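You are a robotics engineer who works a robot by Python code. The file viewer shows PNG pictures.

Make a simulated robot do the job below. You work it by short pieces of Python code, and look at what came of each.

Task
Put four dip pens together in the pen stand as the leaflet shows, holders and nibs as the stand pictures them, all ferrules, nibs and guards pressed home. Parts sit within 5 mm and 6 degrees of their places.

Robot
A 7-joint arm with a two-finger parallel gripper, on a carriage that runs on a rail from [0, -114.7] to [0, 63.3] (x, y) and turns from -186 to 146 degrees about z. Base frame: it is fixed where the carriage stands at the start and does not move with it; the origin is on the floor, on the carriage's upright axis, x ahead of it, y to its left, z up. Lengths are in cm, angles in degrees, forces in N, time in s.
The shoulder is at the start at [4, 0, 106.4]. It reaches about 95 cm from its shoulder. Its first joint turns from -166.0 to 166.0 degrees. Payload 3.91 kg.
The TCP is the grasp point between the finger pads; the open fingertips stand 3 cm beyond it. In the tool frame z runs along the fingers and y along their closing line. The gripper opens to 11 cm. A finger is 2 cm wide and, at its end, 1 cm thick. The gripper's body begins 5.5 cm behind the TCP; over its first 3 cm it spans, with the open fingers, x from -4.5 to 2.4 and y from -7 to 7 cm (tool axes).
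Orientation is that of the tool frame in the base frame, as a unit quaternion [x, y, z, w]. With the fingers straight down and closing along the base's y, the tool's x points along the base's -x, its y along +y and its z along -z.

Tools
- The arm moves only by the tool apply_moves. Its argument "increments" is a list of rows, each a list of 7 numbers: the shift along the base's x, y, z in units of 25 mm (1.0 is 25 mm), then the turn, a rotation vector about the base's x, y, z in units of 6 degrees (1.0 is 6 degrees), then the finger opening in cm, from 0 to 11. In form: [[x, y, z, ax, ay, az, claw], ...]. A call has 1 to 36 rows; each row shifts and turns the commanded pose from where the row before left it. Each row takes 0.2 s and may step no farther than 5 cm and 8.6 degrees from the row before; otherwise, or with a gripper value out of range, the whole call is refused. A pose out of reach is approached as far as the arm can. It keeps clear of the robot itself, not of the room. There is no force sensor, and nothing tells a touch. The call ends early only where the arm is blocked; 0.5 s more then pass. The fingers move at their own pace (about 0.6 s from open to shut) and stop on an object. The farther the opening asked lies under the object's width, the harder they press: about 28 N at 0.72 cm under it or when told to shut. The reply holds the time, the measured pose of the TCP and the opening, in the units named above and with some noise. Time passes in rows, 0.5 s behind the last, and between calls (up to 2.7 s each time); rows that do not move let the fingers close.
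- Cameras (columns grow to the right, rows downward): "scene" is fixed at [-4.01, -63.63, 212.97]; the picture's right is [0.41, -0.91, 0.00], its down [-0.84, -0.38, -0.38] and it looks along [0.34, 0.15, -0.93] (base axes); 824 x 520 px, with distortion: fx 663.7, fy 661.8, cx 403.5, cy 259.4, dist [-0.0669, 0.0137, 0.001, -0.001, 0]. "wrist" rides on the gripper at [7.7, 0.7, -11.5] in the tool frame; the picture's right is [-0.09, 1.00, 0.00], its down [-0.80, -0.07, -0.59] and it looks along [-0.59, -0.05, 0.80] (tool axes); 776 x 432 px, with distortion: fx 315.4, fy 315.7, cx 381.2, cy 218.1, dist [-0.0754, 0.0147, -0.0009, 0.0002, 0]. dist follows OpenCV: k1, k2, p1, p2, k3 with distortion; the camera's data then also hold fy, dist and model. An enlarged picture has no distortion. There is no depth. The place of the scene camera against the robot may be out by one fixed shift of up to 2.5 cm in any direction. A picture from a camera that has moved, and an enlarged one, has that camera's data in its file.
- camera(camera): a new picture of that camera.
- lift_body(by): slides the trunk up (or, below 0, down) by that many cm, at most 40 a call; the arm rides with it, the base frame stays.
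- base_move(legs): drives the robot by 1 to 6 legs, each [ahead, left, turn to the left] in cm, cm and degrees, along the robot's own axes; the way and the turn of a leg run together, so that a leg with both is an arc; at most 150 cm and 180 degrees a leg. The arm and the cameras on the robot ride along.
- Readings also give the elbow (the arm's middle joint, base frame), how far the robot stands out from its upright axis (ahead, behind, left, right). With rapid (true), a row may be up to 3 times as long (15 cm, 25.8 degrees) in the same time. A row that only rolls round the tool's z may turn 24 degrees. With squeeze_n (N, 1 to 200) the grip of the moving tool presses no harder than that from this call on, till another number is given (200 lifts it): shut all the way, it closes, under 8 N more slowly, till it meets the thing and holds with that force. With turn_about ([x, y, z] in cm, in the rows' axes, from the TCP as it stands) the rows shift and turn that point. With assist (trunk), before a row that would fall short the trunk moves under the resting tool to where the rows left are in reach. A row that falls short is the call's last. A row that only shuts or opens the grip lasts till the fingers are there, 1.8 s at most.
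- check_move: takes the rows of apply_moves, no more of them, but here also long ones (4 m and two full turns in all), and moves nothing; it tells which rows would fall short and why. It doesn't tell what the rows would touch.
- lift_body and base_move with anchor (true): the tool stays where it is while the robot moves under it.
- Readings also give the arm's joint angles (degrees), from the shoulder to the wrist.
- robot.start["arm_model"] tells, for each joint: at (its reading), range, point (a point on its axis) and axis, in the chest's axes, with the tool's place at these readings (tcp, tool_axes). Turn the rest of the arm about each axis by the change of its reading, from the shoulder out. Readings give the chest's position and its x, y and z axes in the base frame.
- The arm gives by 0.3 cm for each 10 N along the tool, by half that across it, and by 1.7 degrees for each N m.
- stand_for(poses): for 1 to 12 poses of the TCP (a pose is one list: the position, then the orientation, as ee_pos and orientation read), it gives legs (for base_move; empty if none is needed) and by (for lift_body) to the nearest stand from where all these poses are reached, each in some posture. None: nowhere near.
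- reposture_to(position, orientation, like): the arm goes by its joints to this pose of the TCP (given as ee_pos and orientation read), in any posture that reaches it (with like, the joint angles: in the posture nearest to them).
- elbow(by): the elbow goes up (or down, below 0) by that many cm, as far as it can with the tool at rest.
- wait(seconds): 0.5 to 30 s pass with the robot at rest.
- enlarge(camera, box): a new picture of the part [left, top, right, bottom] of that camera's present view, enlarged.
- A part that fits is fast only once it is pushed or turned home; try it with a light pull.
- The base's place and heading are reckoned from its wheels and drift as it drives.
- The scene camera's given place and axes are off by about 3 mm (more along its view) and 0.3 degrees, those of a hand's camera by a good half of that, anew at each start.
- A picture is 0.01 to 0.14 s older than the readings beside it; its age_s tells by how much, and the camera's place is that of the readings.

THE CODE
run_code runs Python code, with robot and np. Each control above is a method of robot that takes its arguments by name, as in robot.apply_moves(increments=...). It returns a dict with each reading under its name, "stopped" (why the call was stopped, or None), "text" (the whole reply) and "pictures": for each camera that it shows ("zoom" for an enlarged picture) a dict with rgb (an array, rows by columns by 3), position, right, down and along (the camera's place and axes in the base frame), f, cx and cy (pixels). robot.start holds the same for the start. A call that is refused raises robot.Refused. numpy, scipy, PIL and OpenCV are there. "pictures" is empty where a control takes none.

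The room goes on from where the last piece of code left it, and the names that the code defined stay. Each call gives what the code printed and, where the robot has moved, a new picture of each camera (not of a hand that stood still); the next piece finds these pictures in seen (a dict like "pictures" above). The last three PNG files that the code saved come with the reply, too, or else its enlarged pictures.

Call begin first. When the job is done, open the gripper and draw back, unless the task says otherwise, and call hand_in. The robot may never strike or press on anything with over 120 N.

Request:
begin()

```text
The code runs in /workdir/runs/start0.
clock: 0.0
ee_pos: [2.84, -42.48, 108.67]
orientation: [0.0, 1.0, 0.0, 0.001]
gripper_width: 10.99
joint angles: [56.9, 10.3, -38.7, 110.7, 7.4, 61.5, -98.7]
elbow: [7.41, -9.44, 143.06]
trunk travel left (down, up): [-50.9, 8.1]
robot x, y, heading: [0.22, -0.12, 0.0]
stands out: [20.9, 20.9, 84.3, 135.7]
chest position: [0.02, -0.07, 106.38]
chest axes: [[1.0, 0.0, 0.0], [0.0, 1.0, 0.0], [0.0, 0.0, 1.0]]
at 0 s; pictures: scene, wrist
```

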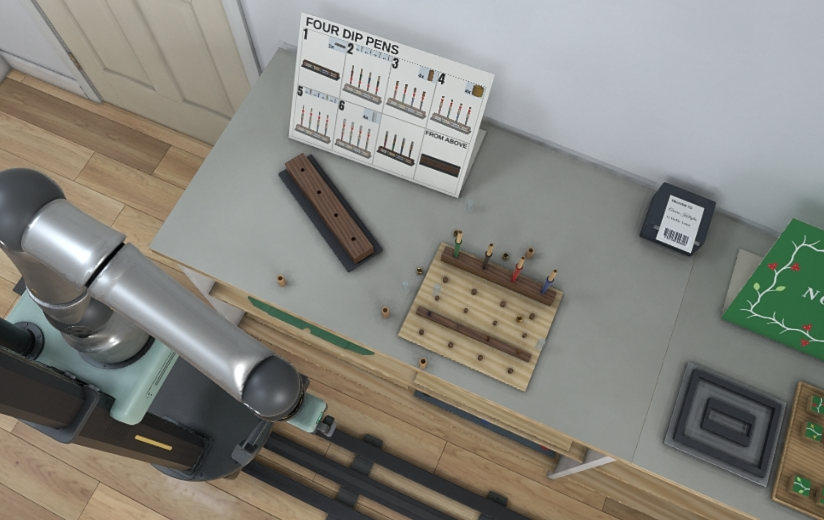

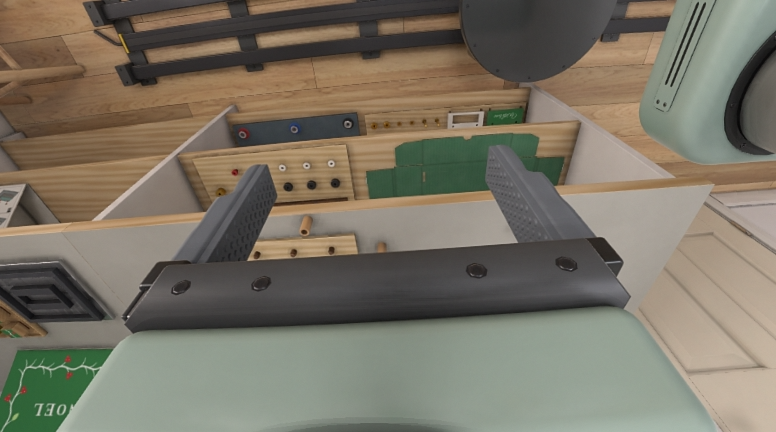

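```python
from PIL import Image
import json
print(robot.start.keys())
print(robot.start['arm_model'])
for k,v in robot.start['pictures'].items():
    print(k,{a:b for a,b in v.items() if a!='rgb'})
def zoom(cam,box,name):
    r=robot.enlarge(camera=cam,box=box)
    p=r['pictures']['zoom']
    Image.fromarray(p['rgb']).save(name)
    print(name,p['rgb'].shape,{a:b for a,b in p.items() if a!='rgb'})
    return p
z1=zoom('scene',[280,5,500,205],'z1.png')
z2=zoom('scene',[370,215,580,400],'z2.png')
z3=zoom('scene',[260,140,410,300],'z3.png')
```

```text
dict_keys(['stopped', 'text', 'clock', 'ee_pos', 'orientation', 'gripper_width', 'joint angles', 'elbow', 'trunk travel left (down, up)', 'robot x, y, heading', 'stands out', 'chest position', 'chest axes', 'pictures', 'arm_model'])
{'at': [56.93, 10.31, -38.67, 110.66, 7.39, 61.48, -98.71], 'range': [[-164.0, 164.0], [-84.0, 118.0], [-147.0, 147.0], [2.0, 147.0], [-164.0, 164.0], [-115.0, 115.0], [-172.0, 172.0]], 'point': [[4.0, 0.0, -16.0], [4.0, 0.0, 0.0], [5.11, -1.71, 11.22], [7.32, -9.42, 36.86], [6.0, -21.27, 34.65], [2.77, -42.53, 22.95], [2.78, -42.53, 15.95]], 'axis': [[0.0, 0.0, -1.0], [0.838, 0.5457, 0.0], [0.0977, -0.15, 0.9838], [0.9897, -0.089, -0.1119], [-0.1321, -0.8684, -0.4779], [0.9885, -0.151, 0.0011], [0.0012, 0.0003, -1.0]], 'slides': [False, False, False, False, False, False, False], 'tcp': [2.79, -42.52, 2.45], 'tool_axes': [[-1.0, -0.0003, -0.0012], [-0.0003, 1.0, 0.0003], [0.0012, 0.0003, -1.0]]}
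scene {'position': array([ -4.01, -63.63, 212.97]), 'right': array([ 0.4106, -0.9118,  0.    ]), 'down': array([-0.8448, -0.3805, -0.3761]), 'along': array([ 0.343 ,  0.1544, -0.9266]), 'f': 663.7, 'cx': 403.5, 'cy': 259.4, 'fy': 661.8, 'dist': array([-0.0669,  0.0137,  0.001 , -0.001 ,  0.    ]), 'model': 'radial', 'age_s': 0.113}
wrist {'position': array([ -4.94, -41.86, 120.18]), 'right': array([ 8.810e-02,  9.962e-01, -2.000e-04]), 'down': array([ 0.8005, -0.0707,  0.5951]), 'along': array([ 0.5929, -0.0526, -0.8036]), 'f': 315.4, 'cx': 381.2, 'cy': 218.1, 'fy': 315.7, 'dist': array([-0.0754,  0.0147, -0.0009,  0.0002,  0.    ]), 'model': 'radial', 'age_s': 0.116}
z1.png (517, 824, 3) {'position': array([ -4.01, -63.63, 212.97]), 'right': array([ 0.4106, -0.9118,  0.    ]), 'down': array([-0.8448, -0.3805, -0.3761]), 'along': array([ 0.343 ,  0.1544, -0.9266]), 'f': 1684.2, 'cx': 446.3, 'cy': 655.9, 'age_s': 0.113}
z2.png (517, 824, 3) {'position': array([ -4.01, -63.63, 212.97]), 'right': array([ 0.4106, -0.9118,  0.    ]), 'down': array([-0.8448, -0.3805, -0.3761]), 'along': array([ 0.343 ,  0.1544, -0.9266]), 'f': 1837.2, 'cx': 212.0, 'cy': 124.1, 'age_s': 0.113}
z3.png (517, 824, 3) {'position': array([ -4.01, -63.63, 212.97]), 'right': array([ 0.4106, -0.9118,  0.    ]), 'down': array([-0.8448, -0.3805, -0.3761]), 'along': array([ 0.343 ,  0.1544, -0.9266]), 'f': 2129.2, 'cx': 632.8, 'cy': 386.3, 'age_s': 0.113}
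at 0 s; pictures: z1.png, z2.png, z3.png
```

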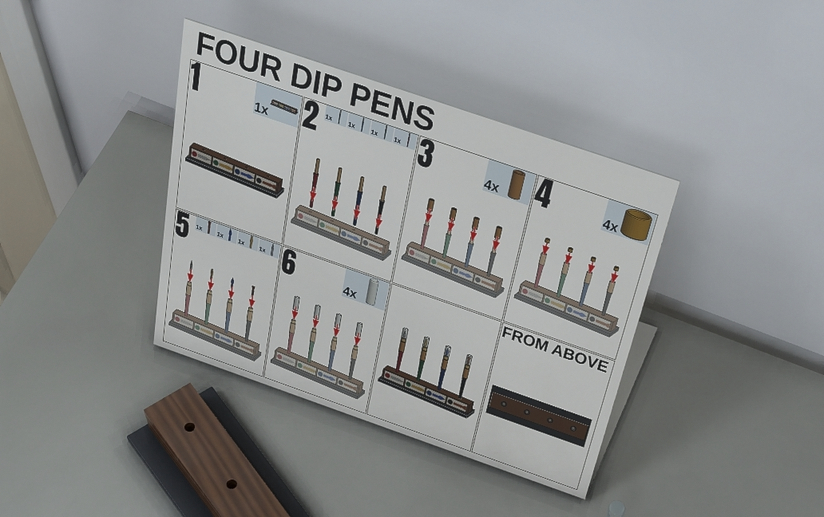

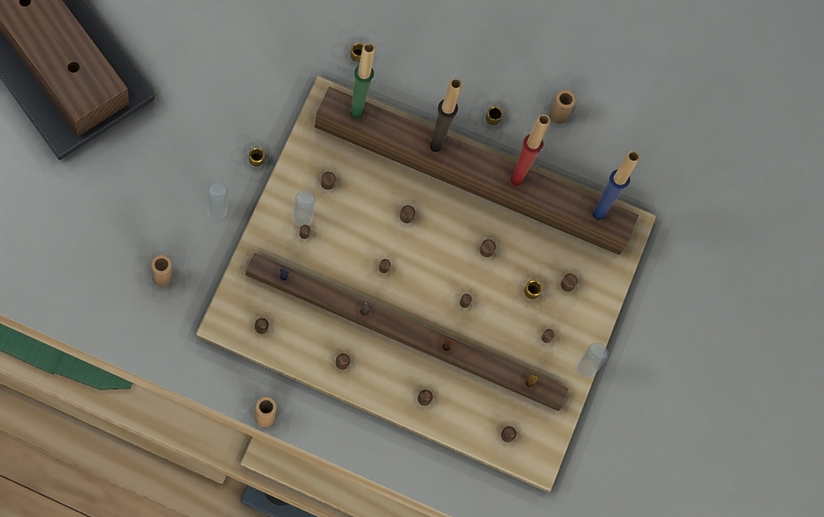

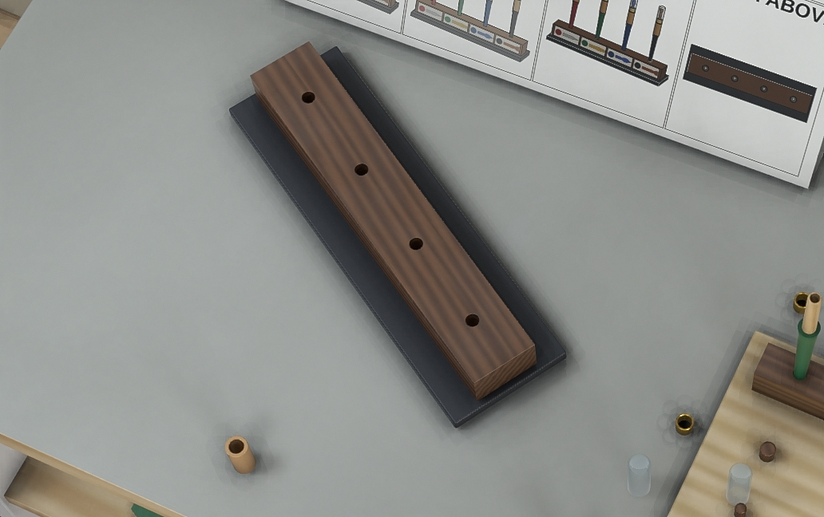

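```python
z1=zoom('scene',[295,20,400,105],'z1.png')
z2=zoom('scene',[385,45,490,135],'z2.png')
z3=zoom('scene',[285,80,390,165],'z3.png')
```

```text
z1.png (517, 824, 3) {'position': array([ -4.01, -63.63, 212.97]), 'right': array([ 0.4106, -0.9118,  0.    ]), 'down': array([-0.8448, -0.3805, -0.3761]), 'along': array([ 0.343 ,  0.1544, -0.9266]), 'f': 3934.2, 'cx': 746.8, 'cy': 1439.3, 'age_s': 0.113}
z2.png (517, 824, 3) {'position': array([ -4.01, -63.63, 212.97]), 'right': array([ 0.4106, -0.9118,  0.    ]), 'down': array([-0.8448, -0.3805, -0.3761]), 'along': array([ 0.343 ,  0.1544, -0.9266]), 'f': 3732.5, 'cx': 218.5, 'cy': 1220.8, 'age_s': 0.113}
z3.png (517, 824, 3) {'position': array([ -4.01, -63.63, 212.97]), 'right': array([ 0.4106, -0.9118,  0.    ]), 'down': array([-0.8448, -0.3805, -0.3761]), 'along': array([ 0.343 ,  0.1544, -0.9266]), 'f': 3973.2, 'cx': 809.4, 'cy': 1085.0, 'age_s': 0.113}
at 0 s; pictures: z1.png, z2.png, z3.png
```

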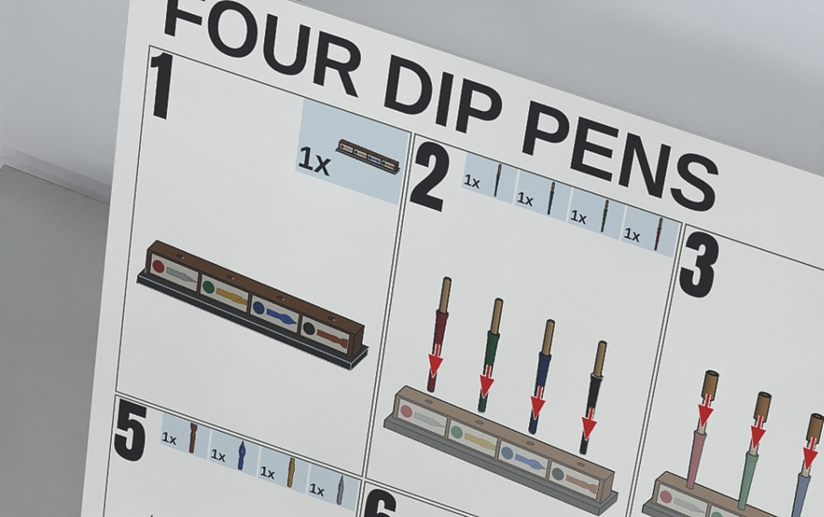

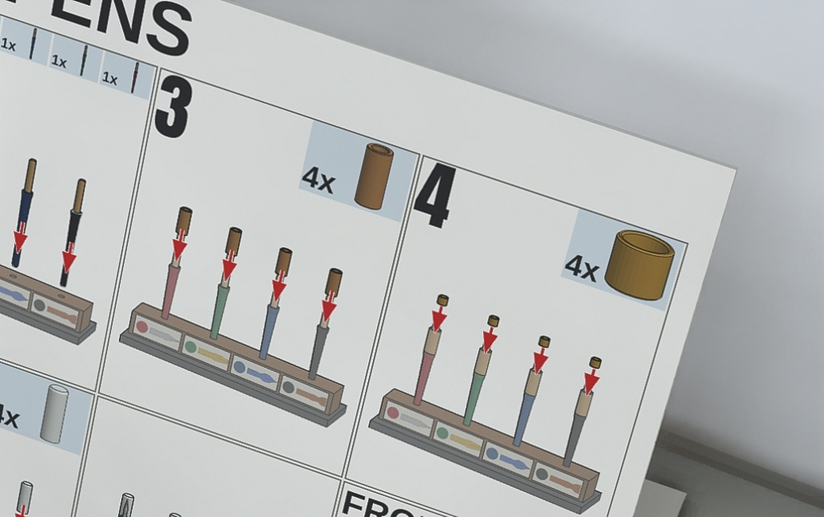

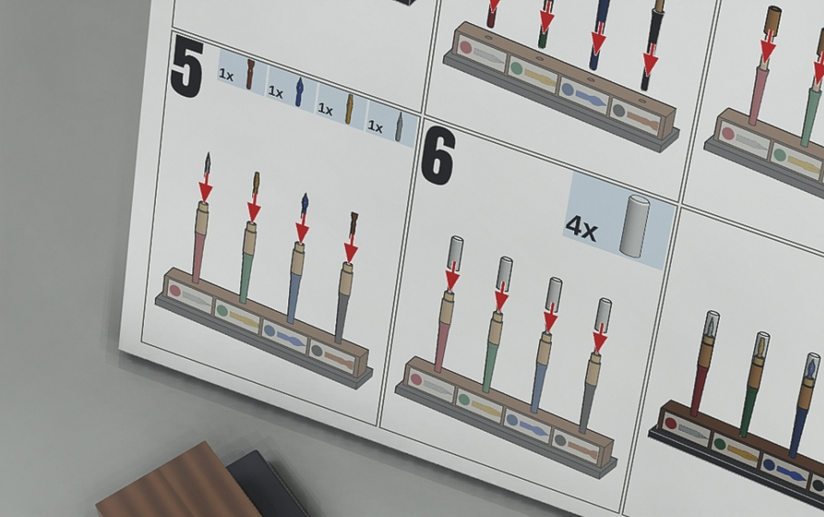

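```python
import cv2
from scipy.spatial.transform import Rotation as Rot
np.set_printoptions(precision=3,suppress=True)
def Kd(p):
    K=np.array([[p['f'],0,p['cx']],[0,p.get('fy',p['f']),p['cy']],[0,0,1.]])
    d=np.array(p.get('dist',np.zeros(5)),float)
    return K,d
def Rc(p): return np.array([p['right'],p['down'],p['along']])
def ray(p,u,v):
    K,d=Kd(p)
    x=cv2.undistortPointsIter(np.array([[[u,v]]],float),K,d,None,None,(3,50,1e-9))[0,0]
    r=Rc(p).T@np.array([x[0],x[1],1.]); return r/np.linalg.norm(r)
def proj(p,P):
    K,d=Kd(p); P=np.atleast_2d(P).astype(float)
    X=(P-p['position'])@Rc(p).T
    return cv2.projectPoints(X,np.zeros(3),np.zeros(3),K,d)[0][:,0]
def onz(p,u,v,z):
    r=ray(p,u,v); t=(z-p['position'][2])/r[2]; return p['position']+t*r
def tri(obs):
    A=np.zeros((3,3));b=np.zeros(3)
    for p,u,v in obs:
        r=ray(p,u,v);M=np.eye(3)-np.outer(r,r);A+=M;b+=M@p['position']
    P=np.linalg.solve(A,b)
    return P,[np.round(proj(p,P)[0]-[u,v],1) for p,u,v in obs]
S0=robot.start['pictures']['scene'];W0=robot.start['pictures']['wrist']
print(tri([(S0,423,361),(W0,308,219)]))
print(tri([(S0,152,246),(W0,713,185)]))
z1=zoom('scene',[375,110,480,200],'z1.png')
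z2=zoom('scene',[395,215,490,320],'z2.png')
z3=zoom('scene',[480,235,575,380],'z3.png')
```

```text
(array([ 25.536, -55.383,  79.309]), [array([3.1, 6.7]), array([7.6, 5.4])])
(array([25.926, 12.707, 76.137]), [array([-1.9,  0.8]), array([-2.8,  1.8])])
z1.png (517, 824, 3) {'position': array([ -4.01, -63.63, 212.97]), 'right': array([ 0.411, -0.912,  0.   ]), 'down': array([-0.845, -0.381, -0.376]), 'along': array([ 0.343,  0.154, -0.927]), 'f': 3771.2, 'cx': 274.5, 'cy': 855.9, 'age_s': 0.113}
z2.png (517, 824, 3) {'position': array([ -4.01, -63.63, 212.97]), 'right': array([ 0.411, -0.912,  0.   ]), 'down': array([-0.845, -0.381, -0.376]), 'along': array([ 0.343,  0.154, -0.927]), 'f': 3256.1, 'cx': 220.1, 'cy': 218.7, 'age_s': 0.113}
z3.png (517, 824, 3) {'position': array([ -4.01, -63.63, 212.97]), 'right': array([ 0.411, -0.912,  0.   ]), 'down': array([-0.845, -0.381, -0.376]), 'along': array([ 0.343,  0.154, -0.927]), 'f': 2346.2, 'cx': -28.9, 'cy': 86.9, 'age_s': 0.113}
at 0 s; pictures: z1.png, z2.png, z3.png
```

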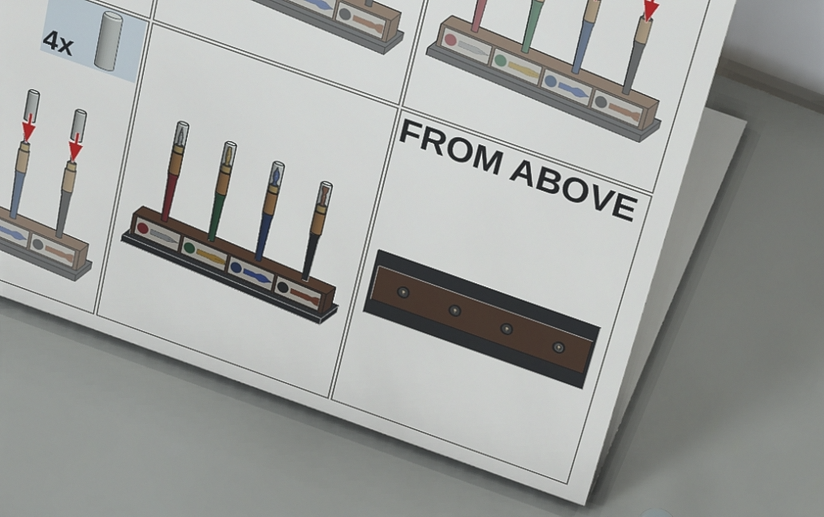

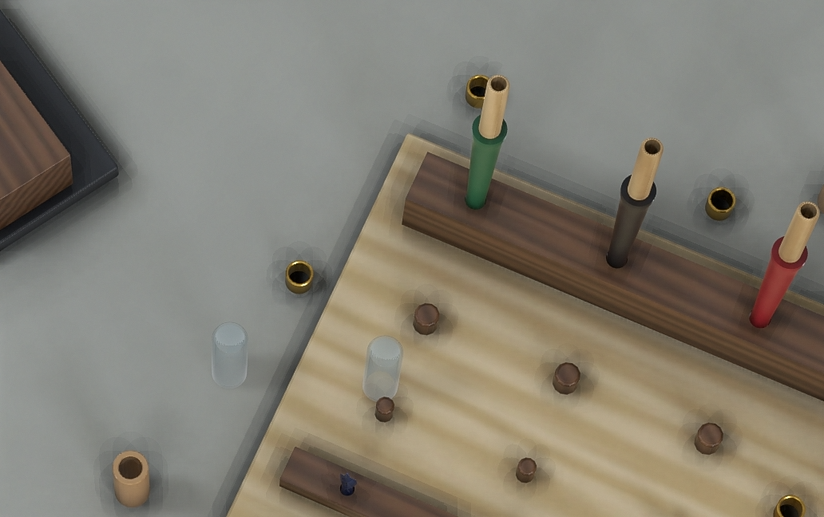

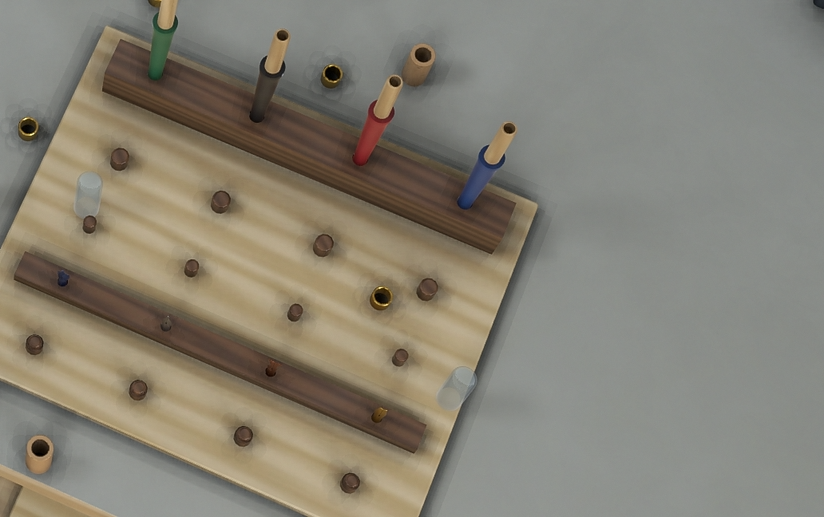

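```python
for n,(u,v,z) in dict(cork1=(281,282,76),cork2=(385,314,76),cork3=(423,365,76),cork4=(530,257,76),f1=(419,271,76),f2=(456,233,76),f3=(505,257,76),f4=(519,319,77),g1=(405,289,76),g2=(437,292,77),g3=(539,346,77),g4=(470,208,76),
  h1=(302,170,81),h4=(351,217+23,81),hg=(456,254,80),hb=(544,290,80),nb=(429,313,78),ng=(518,351,78),leafL=(289,137,76),leafR=(458,196,76),leaftop=(302,13,100),wall=(560,150,76)).items():
    print(n,onz(S0,u,v,z))
print(robot.start['text'])
```

```text
cork1 [ 30.72  -18.436  76.   ]
cork2 [ 33.441 -42.402  76.   ]
cork3 [ 26.545 -54.364  76.   ]
cork4 [ 58.848 -66.371  76.   ]
f1 [ 45.568 -45.073  76.   ]
f2 [ 57.48  -48.994  76.   ]
f3 [ 56.54  -61.252  76.   ]
f4 [ 43.893 -69.164  77.   ]
g1 [ 40.437 -43.984  76.   ]
g2 [ 42.33  -50.738  77.   ]
g3 [ 40.048 -75.129  77.   ]
g4 [ 64.667 -49.511  76.   ]
h1 [ 55.449 -11.522  81.   ]
h4 [ 44.319 -29.367  81.   ]
hg [ 51.049 -51.343  80.   ]
hb [ 51.076 -71.655  80.   ]
nb [ 36.935 -51.147  78.   ]
ng [ 36.918 -71.393  78.   ]
leafL [64.555 -2.394 76.   ]
leafR [ 66.409 -45.801  76.   ]
leaftop [ 82.027  -0.506 100.   ]
wall [ 88.109 -63.427  76.   ]
clock: 0.0
ee_pos: [2.84, -42.48, 108.67]
orientation: [0.0, 1.0, 0.0, 0.001]
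gripper_width: 10.99
joint angles: [56.9, 10.3, -38.7, 110.7, 7.4, 61.5, -98.7]
elbow: [7.41, -9.44, 143.06]
trunk travel left (down, up): [-50.9, 8.1]
robot x, y, heading: [0.22, -0.12, 0.0]
stands out: [20.9, 20.9, 84.3, 135.7]
chest position: [0.02, -0.07, 106.38]
chest axes: [[1.0, 0.0, 0.0], [0.0, 1.0, 0.0], [0.0, 0.0, 1.0]]
at 0 s; pictures: none, as the robot has not moved
```

```python
RD=Rot.from_quat([0,1,0,0])
def yawR(deg,tilt=0):
    # tool down, turned about base z by deg; tilt about tool y
    return Rot.from_euler('z',deg,degrees=True)*RD*Rot.from_euler('y',tilt,degrees=True)
class St: pass
st=St(); st.p=np.array(robot.start['ee_pos'],float); st.R=Rot.from_quat(robot.start['orientation']); st.g=11.0; st.last=robot.start
def rows_to(p0,R0,p1,R1,g,step=3.5,astep=7.5):
    d=np.array(p1,float)-p0; rv=(R1*R0.inv()).as_rotvec(degrees=True)
    n=int(max(1,np.ceil(np.linalg.norm(d)/step-1e-9),np.ceil(np.linalg.norm(rv)/astep-1e-9)))
    return [list(d/n/2.5)+list(rv/n/6)+[g] for i in range(n)]
def report(r):
    st.last=r
    e=np.array(r['ee_pos'])-st.p; a=(Rot.from_quat(r['orientation'])*st.R.inv()).as_rotvec(degrees=True)
    print('t',r['clock'],'pos',r['ee_pos'],'err',e.round(2),'aerr',a.round(2),'w',r['gripper_width'],'stop',r['stopped'])
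def go(p=None,R=None,g=None,step=3.5,astep=7.5,hold=0,quiet=False,**kw):
    p=st.p.copy() if p is None else np.array(p,float); R=st.R if R is None else R; g=st.g if g is None else g
    rows=rows_to(st.p,st.R,p,R,g,step,astep)+[[0]*6+[g]]*hold
    for i in range(0,len(rows),36):
        r=robot.apply_moves(increments=[[float(x) for x in w] for w in rows[i:i+36]],**kw)
        if r['stopped']: break
    st.p=p;st.R=R;st.g=g;st.last=r
    if not quiet or r['stopped']: report(r)
    if r['stopped']:
        print(r['text']); raise RuntimeError('stopped')
    return r
def chk(p,R):
    d=np.array(p,float)-st.p; rv=(R*st.R.inv()).as_rotvec(degrees=True)
    r=robot.check_move(increments=[[float(x) for x in list(d/2.5)+list(rv/6)+[st.g]]]); print(r['text'])
chk([38,-22,112],RD)
r=go([38,-22,112],RD)
print(r['text'])
```

```text
every row is in reach
t 2.9 pos [37.83, -22.14, 112.11] err [-0.17 -0.14  0.11] aerr [0. 0. 0.] w 10.99 stop None
clock: 2.9
ee_pos: [37.83, -22.14, 112.11]
orientation: [0.0, 1.0, 0.0, 0.0]
gripper_width: 10.99
joint angles: [23.0, 3.7, -10.5, 110.8, 0.7, 65.7, -33.8]
elbow: [9.4, -2.96, 143.89]
joints allow a turn about the tool's z of: [200.0, -140.0]
trunk travel left (down, up): [-50.9, 8.1]
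robot x, y, heading: [0.22, -0.12, 0.0]
stands out: [43.4, 20.9, 84.3, 135.7]
chest position: [0.01, -0.08, 106.38]
chest axes: [[1.0, 0.0, 0.0001], [0.0, 1.0, 0.0001], [-0.0001, -0.0001, 1.0]]
at 3 s; pictures: scene, wrist
```

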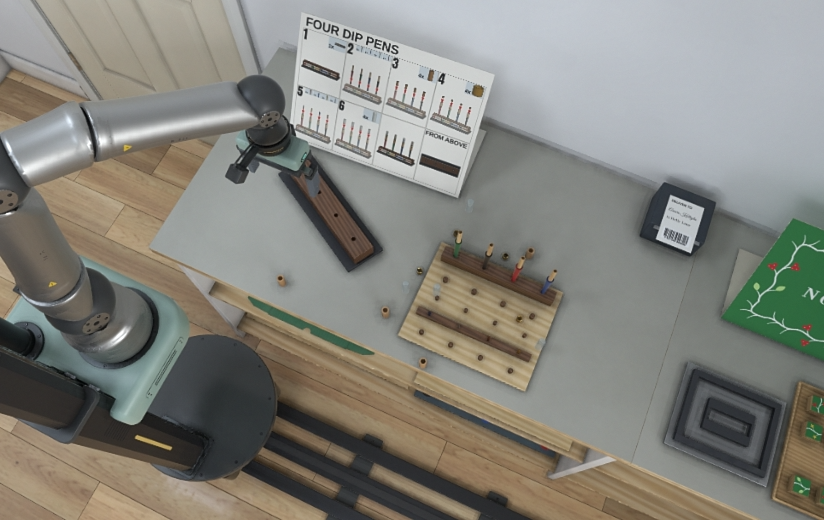

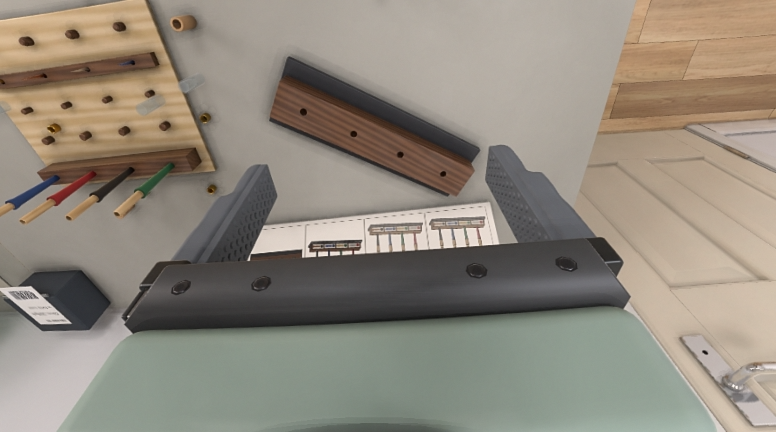

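```python
z1=zoom('wrist',[260,45,490,205],'z1.png')
r=robot.base_move(legs=[[0,-32,0]])
print(r['text'])
```

```text
z1.png (436, 776, 3) {'position': array([ 30.15, -21.46, 123.68]), 'right': array([0.089, 0.996, 0.001]), 'down': array([ 0.801, -0.072,  0.595]), 'along': array([ 0.592, -0.052, -0.804]), 'f': 831.7, 'cx': 405.2, 'cy': 470.6, 'age_s': 0.106}
clock: 5.2
ee_pos: [37.92, -53.96, 112.2]
orientation: [0.0, 1.0, 0.0, 0.001]
gripper_width: 10.99
joint angles: [23.0, 3.6, -10.5, 110.9, 0.8, 65.6, -33.9]
elbow: [9.25, -34.82, 144.19]
trunk travel left (down, up): [-50.9, 8.1]
robot x, y, heading: [0.09, -31.96, -0.1]
stands out: [43.4, 20.9, 116.1, 103.9]
chest position: [0.02, -31.85, 106.36]
chest axes: [[1.0, 0.0, 0.0], [0.0, 1.0, 0.0001], [0.0, -0.0001, 1.0]]
at 5 s; pictures: scene, wrist, z1.png
```

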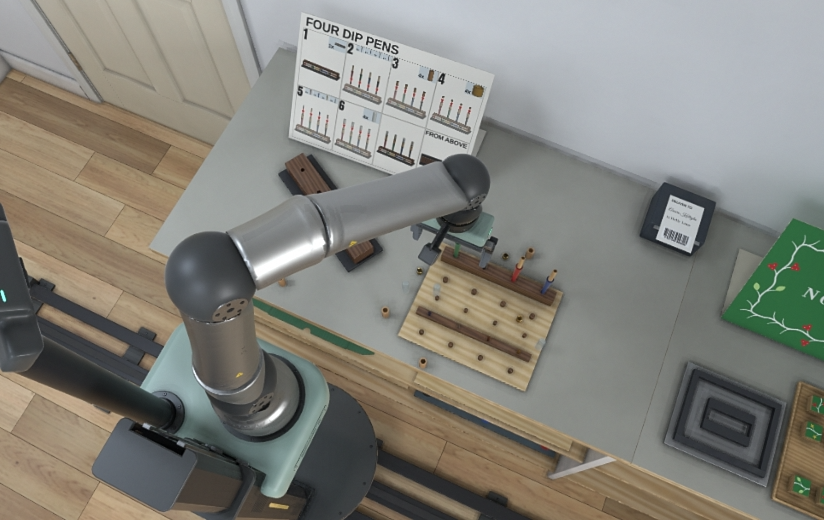

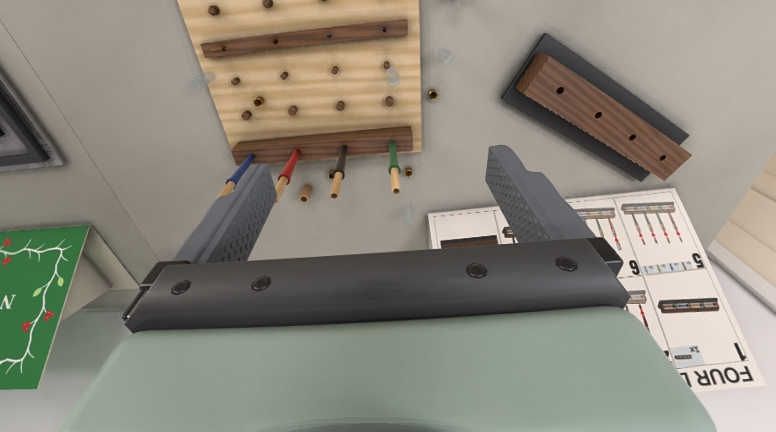

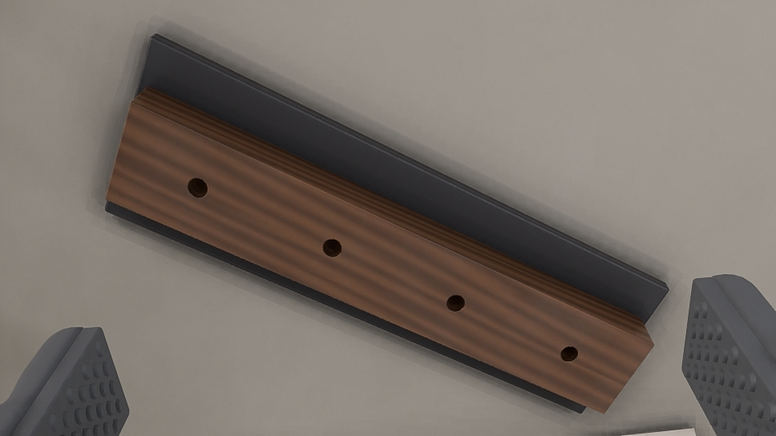

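```python
W1=seen['wrist']
print(tri([(S0,302,13),(W1,765,385)]))
print(tri([(S0,289,137),(W1,675,188)]))
print(tri([(S0,458,196),(W1,428,213)]))
P=[];C=[];J=[]
for i in range(12):
    r=robot.camera(camera='wrist')
    if i==0: print(r['text'], r.keys())
    C.append(np.r_[r['pictures']['wrist']['position'],r['pictures']['wrist']['along']])
for i in range(12):
    r=robot.wait(seconds=0.5)
    P.append(np.r_[r['ee_pos'],(Rot.from_quat(r['orientation'])*RD.inv()).as_rotvec(degrees=True)]);J.append(r['joint angles'])
P=np.array(P);C=np.array(C);J=np.array(J)
print(P);print(P.mean(0),P.std(0));print(C);print(J.mean(0),J.std(0))
```

```text
(array([ 77.523,  -3.487, 105.583]), [array([-1.1,  0.7]), array([-1.7,  1.2])])
(array([62.691, -3.219, 78.062]), [array([-2. ,  2.6]), array([-1.8,  4.1])])
(array([ 69.514, -45.811,  69.786]), [array([3. , 1.5]), array([3.9, 0.1])])
taken dict_keys(['stopped', 'text', 'taken', 'pictures'])
[[ 37.91  -54.01  112.2     0.     -0.115   0.   ]
 [ 37.89  -53.93  112.14    0.     -0.115   0.   ]
 [ 37.88  -53.93  112.14    0.     -0.115   0.   ]
 [ 37.89  -53.93  112.14    0.     -0.115   0.   ]
 [ 37.89  -53.93  112.14    0.     -0.115   0.   ]
 [ 37.89  -53.93  112.14    0.     -0.115   0.   ]
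 [ 37.89  -53.93  112.14    0.     -0.115   0.   ]
 [ 37.89  -53.93  112.14    0.     -0.115   0.   ]
 [ 37.89  -53.93  112.14    0.     -0.115   0.   ]
 [ 37.89  -53.93  112.14    0.     -0.115   0.   ]
 [ 37.89  -53.93  112.14    0.     -0.115   0.   ]
 [ 37.89  -53.93  112.14    0.     -0.115   0.   ]]
[ 37.891 -53.937 112.145   0.     -0.115   0.   ] [0.006 0.022 0.017 0.    0.    0.   ]
[[ 30.14  -53.22  123.56    0.593  -0.05   -0.803]
 [ 30.14  -53.22  123.56    0.593  -0.05   -0.803]
 [ 30.14  -53.22  123.56    0.593  -0.05   -0.803]
 [ 30.14  -53.22  123.56    0.593  -0.05   -0.803]
 [ 30.14  -53.22  123.56    0.593  -0.05   -0.803]
 [ 30.14  -53.22  123.56    0.593  -0.05   -0.803]
 [ 30.14  -53.22  123.56    0.593  -0.05   -0.803]
 [ 30.14  -53.22  123.56    0.593  -0.05   -0.803]
 [ 30.14  -53.22  123.56    0.593  -0.05   -0.803]
 [ 30.14  -53.22  123.56    0.593  -0.05   -0.803]
 [ 30.14  -53.22  123.56    0.593  -0.05   -0.803]
 [ 30.14  -53.22  123.56    0.593  -0.05   -0.803]]
[ 23.    3.6 -10.5 110.9   0.8  65.6 -33.9] [0. 0. 0. 0. 0. 0. 0.]
at 11 s; pictures: scene, wrist
```

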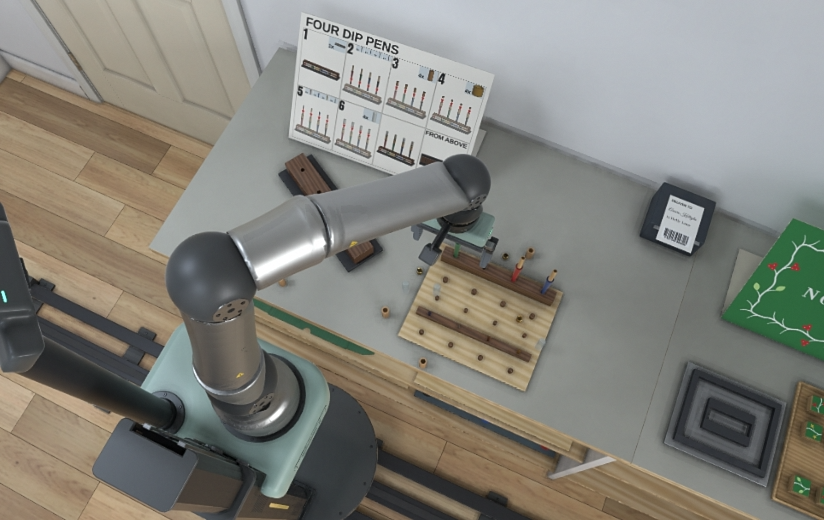

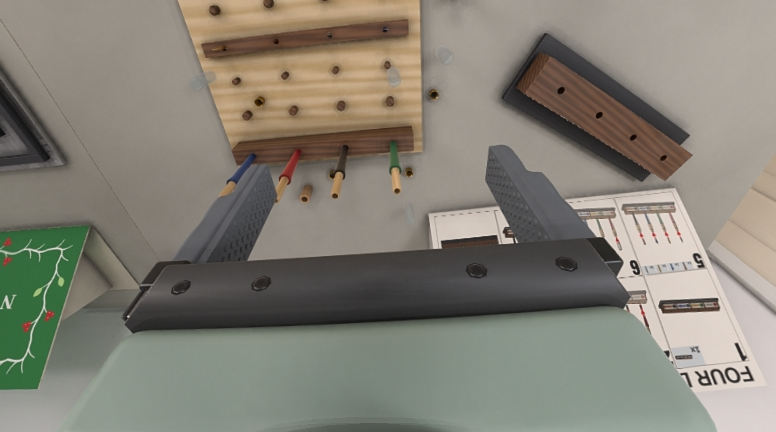

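```python
st.p=np.array([37.89,-53.93,112.14])+np.array([0.1,0.08,-0.1])*0
go([52,-32,106],yawR(0))
chk([52,-32,106],yawR(135))
go([52,-32,106],yawR(135))
r=go([52,-32,96],yawR(135))
print(r['text'])
```

```text
t 13.4 pos [52.05, -32.14, 105.93] err [ 0.05 -0.14 -0.07] aerr [-0.11  0.    0.  ] w 10.99 stop None
every row is in reach
t 17.3 pos [51.97, -32.01, 105.99] err [-0.03 -0.01 -0.01] aerr [-0.21  0.09  0.08] w 10.99 stop None
t 18.5 pos [52.11, -32.24, 95.94] err [ 0.11 -0.24 -0.06] aerr [-0.21  0.09 -0.28] w 10.99 stop None
clock: 18.5
ee_pos: [52.11, -32.24, 95.94]
orientation: [0.923, -0.385, 0.0, 0.002]
gripper_width: 10.99
joint angles: [18.1, 27.1, 22.2, 109.1, -13.9, 46.5, -123.2]
elbow: [23.78, -37.02, 138.72]
joints allow a turn about the tool's z of: [360.0, -90.0]
trunk travel left (down, up): [-50.9, 8.1]
robot x, y, heading: [0.22, -31.94, 0.1]
stands out: [59.4, 20.9, 116.2, 103.8]
chest position: [0.09, -31.9, 106.48]
chest axes: [[1.0, 0.0, -0.0001], [0.0, 1.0, 0.0], [0.0001, 0.0, 1.0]]
at 19 s; pictures: scene, wrist
```

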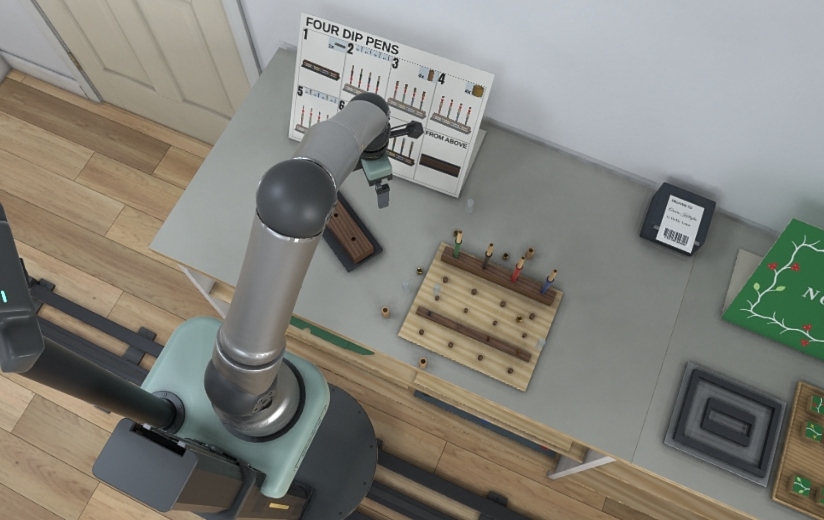

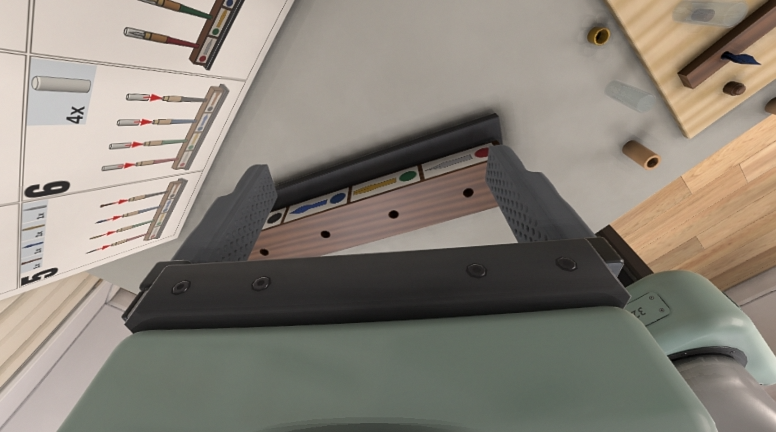

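```python
def zoomr(cam,box,name,rot=180):
    r=robot.enlarge(camera=cam,box=box)
    p=r['pictures']['zoom']
    Image.fromarray(p['rgb']).rotate(rot,expand=True).save(name)
    return p
WA=seen['wrist']
zA=zoomr('wrist',[250,110,510,260],'z1.png')
z2=zoomr('wrist',[10,160,200,270],'z2.png',-90)
z3=zoomr('wrist',[100,0,260,90],'z3.png',-90)
```

```text
at 19 s; pictures: z1.png, z2.png, z3.png
```

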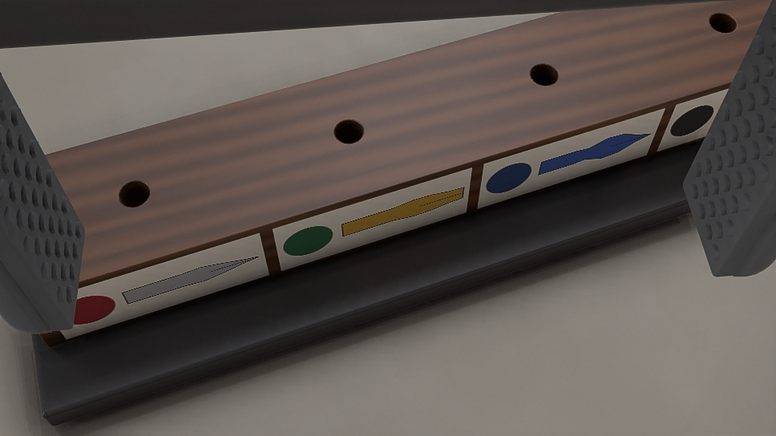

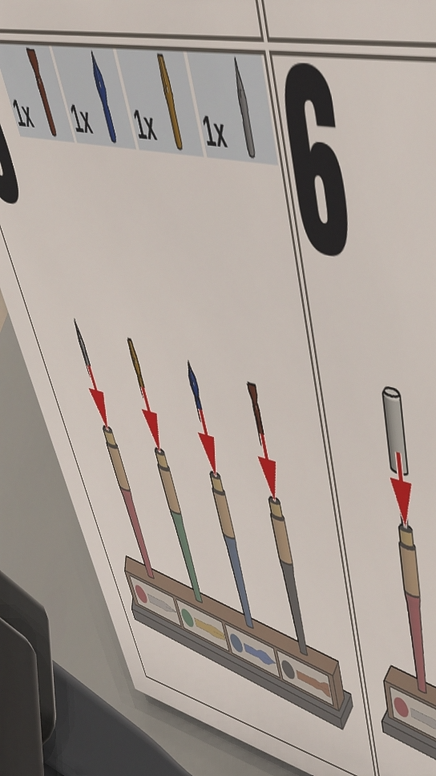

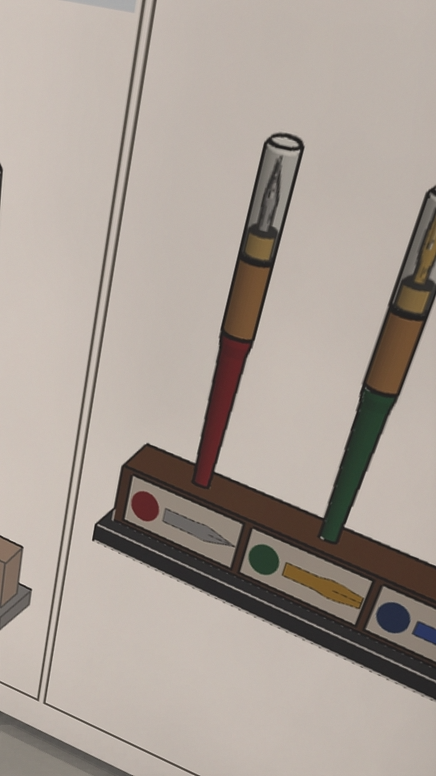

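```python
H0=[]
for a,b in [((468,192),(560,90)),((394,214),(598,115)),((326,234),(632,137)),((264,252),(662,157))]:
    P,e=tri([(WA,*a),(W1,*b)]);print(P,e);H0.append(P)
H0=np.array(H0)
def wz(P,half=64,cam='wrist',base=None):
    # enlarged picture round the 3D point P
    base=base or robot.camera(camera=cam)['pictures'][cam]
    u,v=proj(base,P)[0]
    h,w=base['rgb'].shape[:2]
    hv=half*h/w
    u=np.clip(u,half,w-half);v=np.clip(v,hv,h-hv)
    return robot.enlarge(camera=cam,box=[int(u-half),int(v-hv),int(u+half),int(v+hv)])['pictures']['zoom']
from scipy import ndimage as ndi
def radial_edge(img,c,rmax,n=72,rmin=2,sign=1,sig=1.0):
    pts=[]
    rr=np.arange(rmin,rmax,0.25)
    for t in np.linspace(0,2*np.pi,n,endpoint=False):
        xs=c[0]+rr*np.cos(t);ys=c[1]+rr*np.sin(t)
        pr=ndi.map_coordinates(img,[ys,xs],order=1,mode='nearest')
        g=ndi.gaussian_filter1d(pr,sig*4,order=1)*sign
        i=np.argmax(g); pts.append((xs[i],ys[i]))
    return np.array(pts,np.float32)
def fit_ell(pts,it=3):
    keep=np.ones(len(pts),bool)
    for k in range(it):
        e=cv2.fitEllipse(pts[keep]);(cx,cy),(a,b),an=e
        t=np.radians(an);d=pts-[cx,cy]
        x=d@[np.cos(t),np.sin(t)];y=d@[-np.sin(t),np.cos(t)]
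        res=(np.sqrt((2*x/a)**2+(2*y/b)**2)-1)*(a+b)/4
        s=max(0.3,np.median(abs(res))*3); keep=abs(res)<s
    return e,res[keep].std(),keep.mean()
def find_hole(z,P,rad=0.4):
    g=z['rgb'].astype(float).mean(2)
    u,v=proj(z,P)[0]; s=z['f']/np.linalg.norm(P-z['position'])
    gs=ndi.gaussian_filter(g,rad*s*0.5)
    yy,xx=np.mgrid[:g.shape[0],:g.shape[1]]
    m=np.hypot(xx-u,yy-v)<1.0*s
    if not m.any(): return None
    i=np.argmin(np.where(m,gs,1e9));c=(xx.flat[i],yy.flat[i])
    for k in range(2):
        pts=radial_edge(g,c,rad*s*2.0,rmin=rad*s*0.3);e,sd,fr=fit_ell(pts);c=e[0]
    return e,sd,fr,s
ims=[]
for P in H0[:3]:
    z=wz(P);e,sd,fr,s=find_hole(z,P);print(e,sd,fr,max(e[1])/s)
    im=z['rgb'].copy();cv2.ellipse(im,e,(0,255,0),1);u,v=map(int,e[0]);ims.append(im[max(0,v-80):v+80,u-80:u+80])
Image.fromarray(np.hstack(ims)).resize((1440,480)).save('z1.png')
print({a:b for a,b in z.items() if a!='rgb'})
```

```text
[ 41.802 -31.712  83.75 ] [array([ 0.5, -1.1]), array([ 1. , -0.2])]
[ 45.329 -25.809  83.827] [array([ 0.6, -1.3]), array([ 1.2, -0.1])]
[ 48.814 -19.826  83.779] [array([ 0.8, -1.4]), array([1.4, 0.1])]
[ 52.369 -13.765  83.678] [array([ 1.3, -1.9]), array([1.9, 0.5])]
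((383.7509460449219, 233.03237915039062), (53.206382751464844, 65.42221069335938), 70.90078735351562) 0.3204945452559636 0.9722222222222222 1.0102326290918762
((384.7200622558594, 229.98475646972656), (51.22233581542969, 62.48686218261719), 88.19398498535156) 0.3192002506522834 0.8472222222222222 0.952871050169009
((388.1635437011719, 230.5261688232422), (45.46878433227539, 60.28626251220703), 102.27562713623047) 0.2820076523980057 0.8333333333333334 0.9871480826037294
{'position': array([ 57.09, -37.95, 107.43]), 'right': array([-0.77 , -0.638,  0.003]), 'down': array([-0.511,  0.62 ,  0.595]), 'along': array([-0.382,  0.457, -0.804]), 'f': 1888.6, 'cx': 723.2, 'cy': 133.1, 'age_s': 0.096}
at 19 s; pictures: z1.png
```

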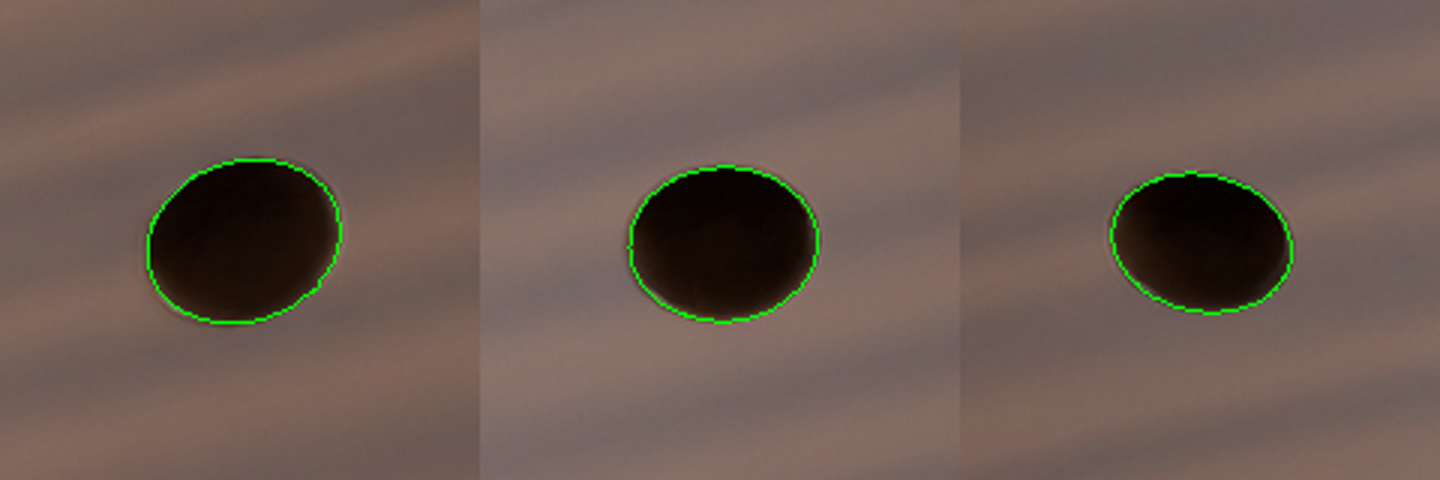

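```python
import io,contextlib
views=[]
def hidden(u,v):
    if v>232 or v<8 or u<8 or u>768: return True
    if 165<u<288 and v>155+max(0,(245-u))*0.9: return True
    if 478<u<600 and v>135+max(0,(u-515))*0.9: return True
    return False
def snapview(pts):
    b=robot.camera(camera='wrist')['pictures']['wrist']
    ob={}
    for i,P in enumerate(pts):
        u,v=proj(b,P)[0]
        if hidden(u,v): continue
        z=wz(P,base=b); f=find_hole(z,P,0.47)
        if f is None: continue
        e,sd,fr,s=f
        if sd<0.8 and fr>0.7 and 0.85<max(e[1])/s<1.25:
            ob[i]=((e[0][0]-z['cx'])/z['f'],(e[0][1]-z['cy'])/z['f'])
    r=st.last
    V=dict(cp=st.p.copy(),cR=st.R,mp=np.array(r['ee_pos']),mR=Rot.from_quat(r['orientation']),cam=b['position'],camR=Rc(b),ob=ob,J=r['joint angles'])
    views.append(V);return V
Cn=H0.mean(0)
for yaw,zz,f,l in [(135,96,4,0),(135,92,2,0),(100,100,4,0),(90,92,1,0),(45,100,2,0),(0,100,4,0),(0,92,1,0),(-30,92,1.5,0),(-30,100,6,2),(-75,100,4,0),(-75,92,1,0),(-110,98,2,0),(-30,90,0,3),(-30,90,0,-3)]:
    c,s=np.cos(np.radians(yaw)),np.sin(np.radians(yaw))
    p=np.array([Cn[0]-f*c-l*s,Cn[1]-f*s+l*c,zz])
    go(p,yawR(yaw),hold=3)
    V=snapview(H0);print(yaw,zz,list(V['ob']),V['J'])
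```

```text
t 19.6 pos [49.95, -25.65, 95.95] err [ 0.04 -0.04 -0.05] aerr [-0.21  0.09 -0.28] w 10.99 stop None
135 96 [0, 1, 2] [11.7, 25.1, 23.6, 112.5, -14.0, 45.2, -114.9]
t 20.7 pos [48.34, -24.27, 92.01] err [-0.15 -0.08  0.01] aerr [-0.21  0.09 -0.28] w 10.99 stop None
135 92 [1, 2] [8.6, 27.9, 22.2, 116.3, -16.6, 38.9, -110.5]
t 22.4 pos [47.82, -26.75, 100.06] err [ 0.05 -0.03  0.06] aerr [ 0.03 -0.32 -0.18] w 10.99 stop None
100 100 [1, 2, 3] [8.3, 17.4, 17.4, 115.0, -6.9, 48.3, -87.1]
t 23.8 pos [47.05, -23.95, 92.06] err [-0.03 -0.17  0.06] aerr [-0.   -0.16  0.  ] w 10.99 stop None
90 92 [1, 2] [1.4, 25.4, 14.1, 118.8, -10.0, 36.8, -70.7]
t 25.8 pos [45.56, -24.27, 99.93] err [-0.1  -0.08 -0.07] aerr [-0.21 -0.09 -0.08] w 10.99 stop None
45 100 [1, 2, 3] [-5.0, 14.9, 6.2, 118.1, -2.4, 47.0, -32.3]
t 27.7 pos [43.01, -22.99, 99.9] err [-0.07 -0.21 -0.1 ] aerr [ 0.11 -0.11  0.23] w 10.99 stop None
0 100 [0, 1, 2, 3] [-12.5, 12.0, 0.5, 122.2, 0.1, 45.8, 12.8]
t 29.1 pos [46.06, -22.77, 92.01] err [-0.02  0.01  0.01] aerr [ 0.11 -0.11  0.23] w 10.99 stop None
0 92 [1, 2] [-11.8, 24.1, 0.3, 120.4, 0.0, 35.4, 11.9]
t 30.6 pos [45.79, -22.07, 91.94] err [ 0.01 -0.04 -0.06] aerr [ 0.19 -0.17  0.09] w 10.99 stop None
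-30 92 [1, 2, 3] [-19.0, 24.1, -6.8, 120.6, 5.0, 35.4, 38.5]
t 31.9 pos [42.75, -18.09, 100.2] err [-0.13 -0.04  0.2 ] aerr [ 0.19 -0.17  0.2 ] w 10.99 stop None
-30 100 [1, 2, 3] [-25.6, 13.3, -6.7, 120.2, 2.3, 46.5, 47.3]
t 33.8 pos [46.07, -18.95, 99.94] err [ 0.03 -0.04 -0.06] aerr [ 0.14  0.18 -0.05] w 10.99 stop None
-75 100 [0, 1, 2, 3] [-29.6, 17.3, -14.4, 115.0, 5.8, 48.3, 87.0]
t 35.7 pos [47.0, -21.73, 92.0] err [0.18 0.08 0.  ] aerr [ 0.14  0.18 -0.05] w 10.99 stop None
-75 92 [1, 2] [-24.4, 25.7, -13.2, 118.2, 9.6, 37.0, 79.8]
t 37.4 pos [47.87, -20.81, 97.92] err [ 0.11  0.09 -0.08] aerr [ 0.07 -0.09  0.05] w 10.99 stop None
-110 98 [0, 1, 2] [-33.5, 21.5, -23.1, 113.9, 11.5, 46.6, 114.0]
t 40.3 pos [48.59, -20.11, 90.01] err [0.01 0.07 0.01] aerr [-0.08  0.14  0.2 ] w 10.99 stop None
-30 90 [2] [-17.0, 29.8, -2.7, 114.6, 2.2, 35.7, 42.8]
t 41.4 pos [45.73, -25.23, 89.98] err [ 0.15  0.15 -0.02] aerr [ 0.    0.   -0.02] w 10.99 stop None
-30 90 [1] [-11.5, 25.8, -2.9, 122.3, 2.5, 32.0, 36.7]
at 41 s; pictures: scene, wrist, 121_zoom.png, 124_zoom.png, 125_zoom.png
```

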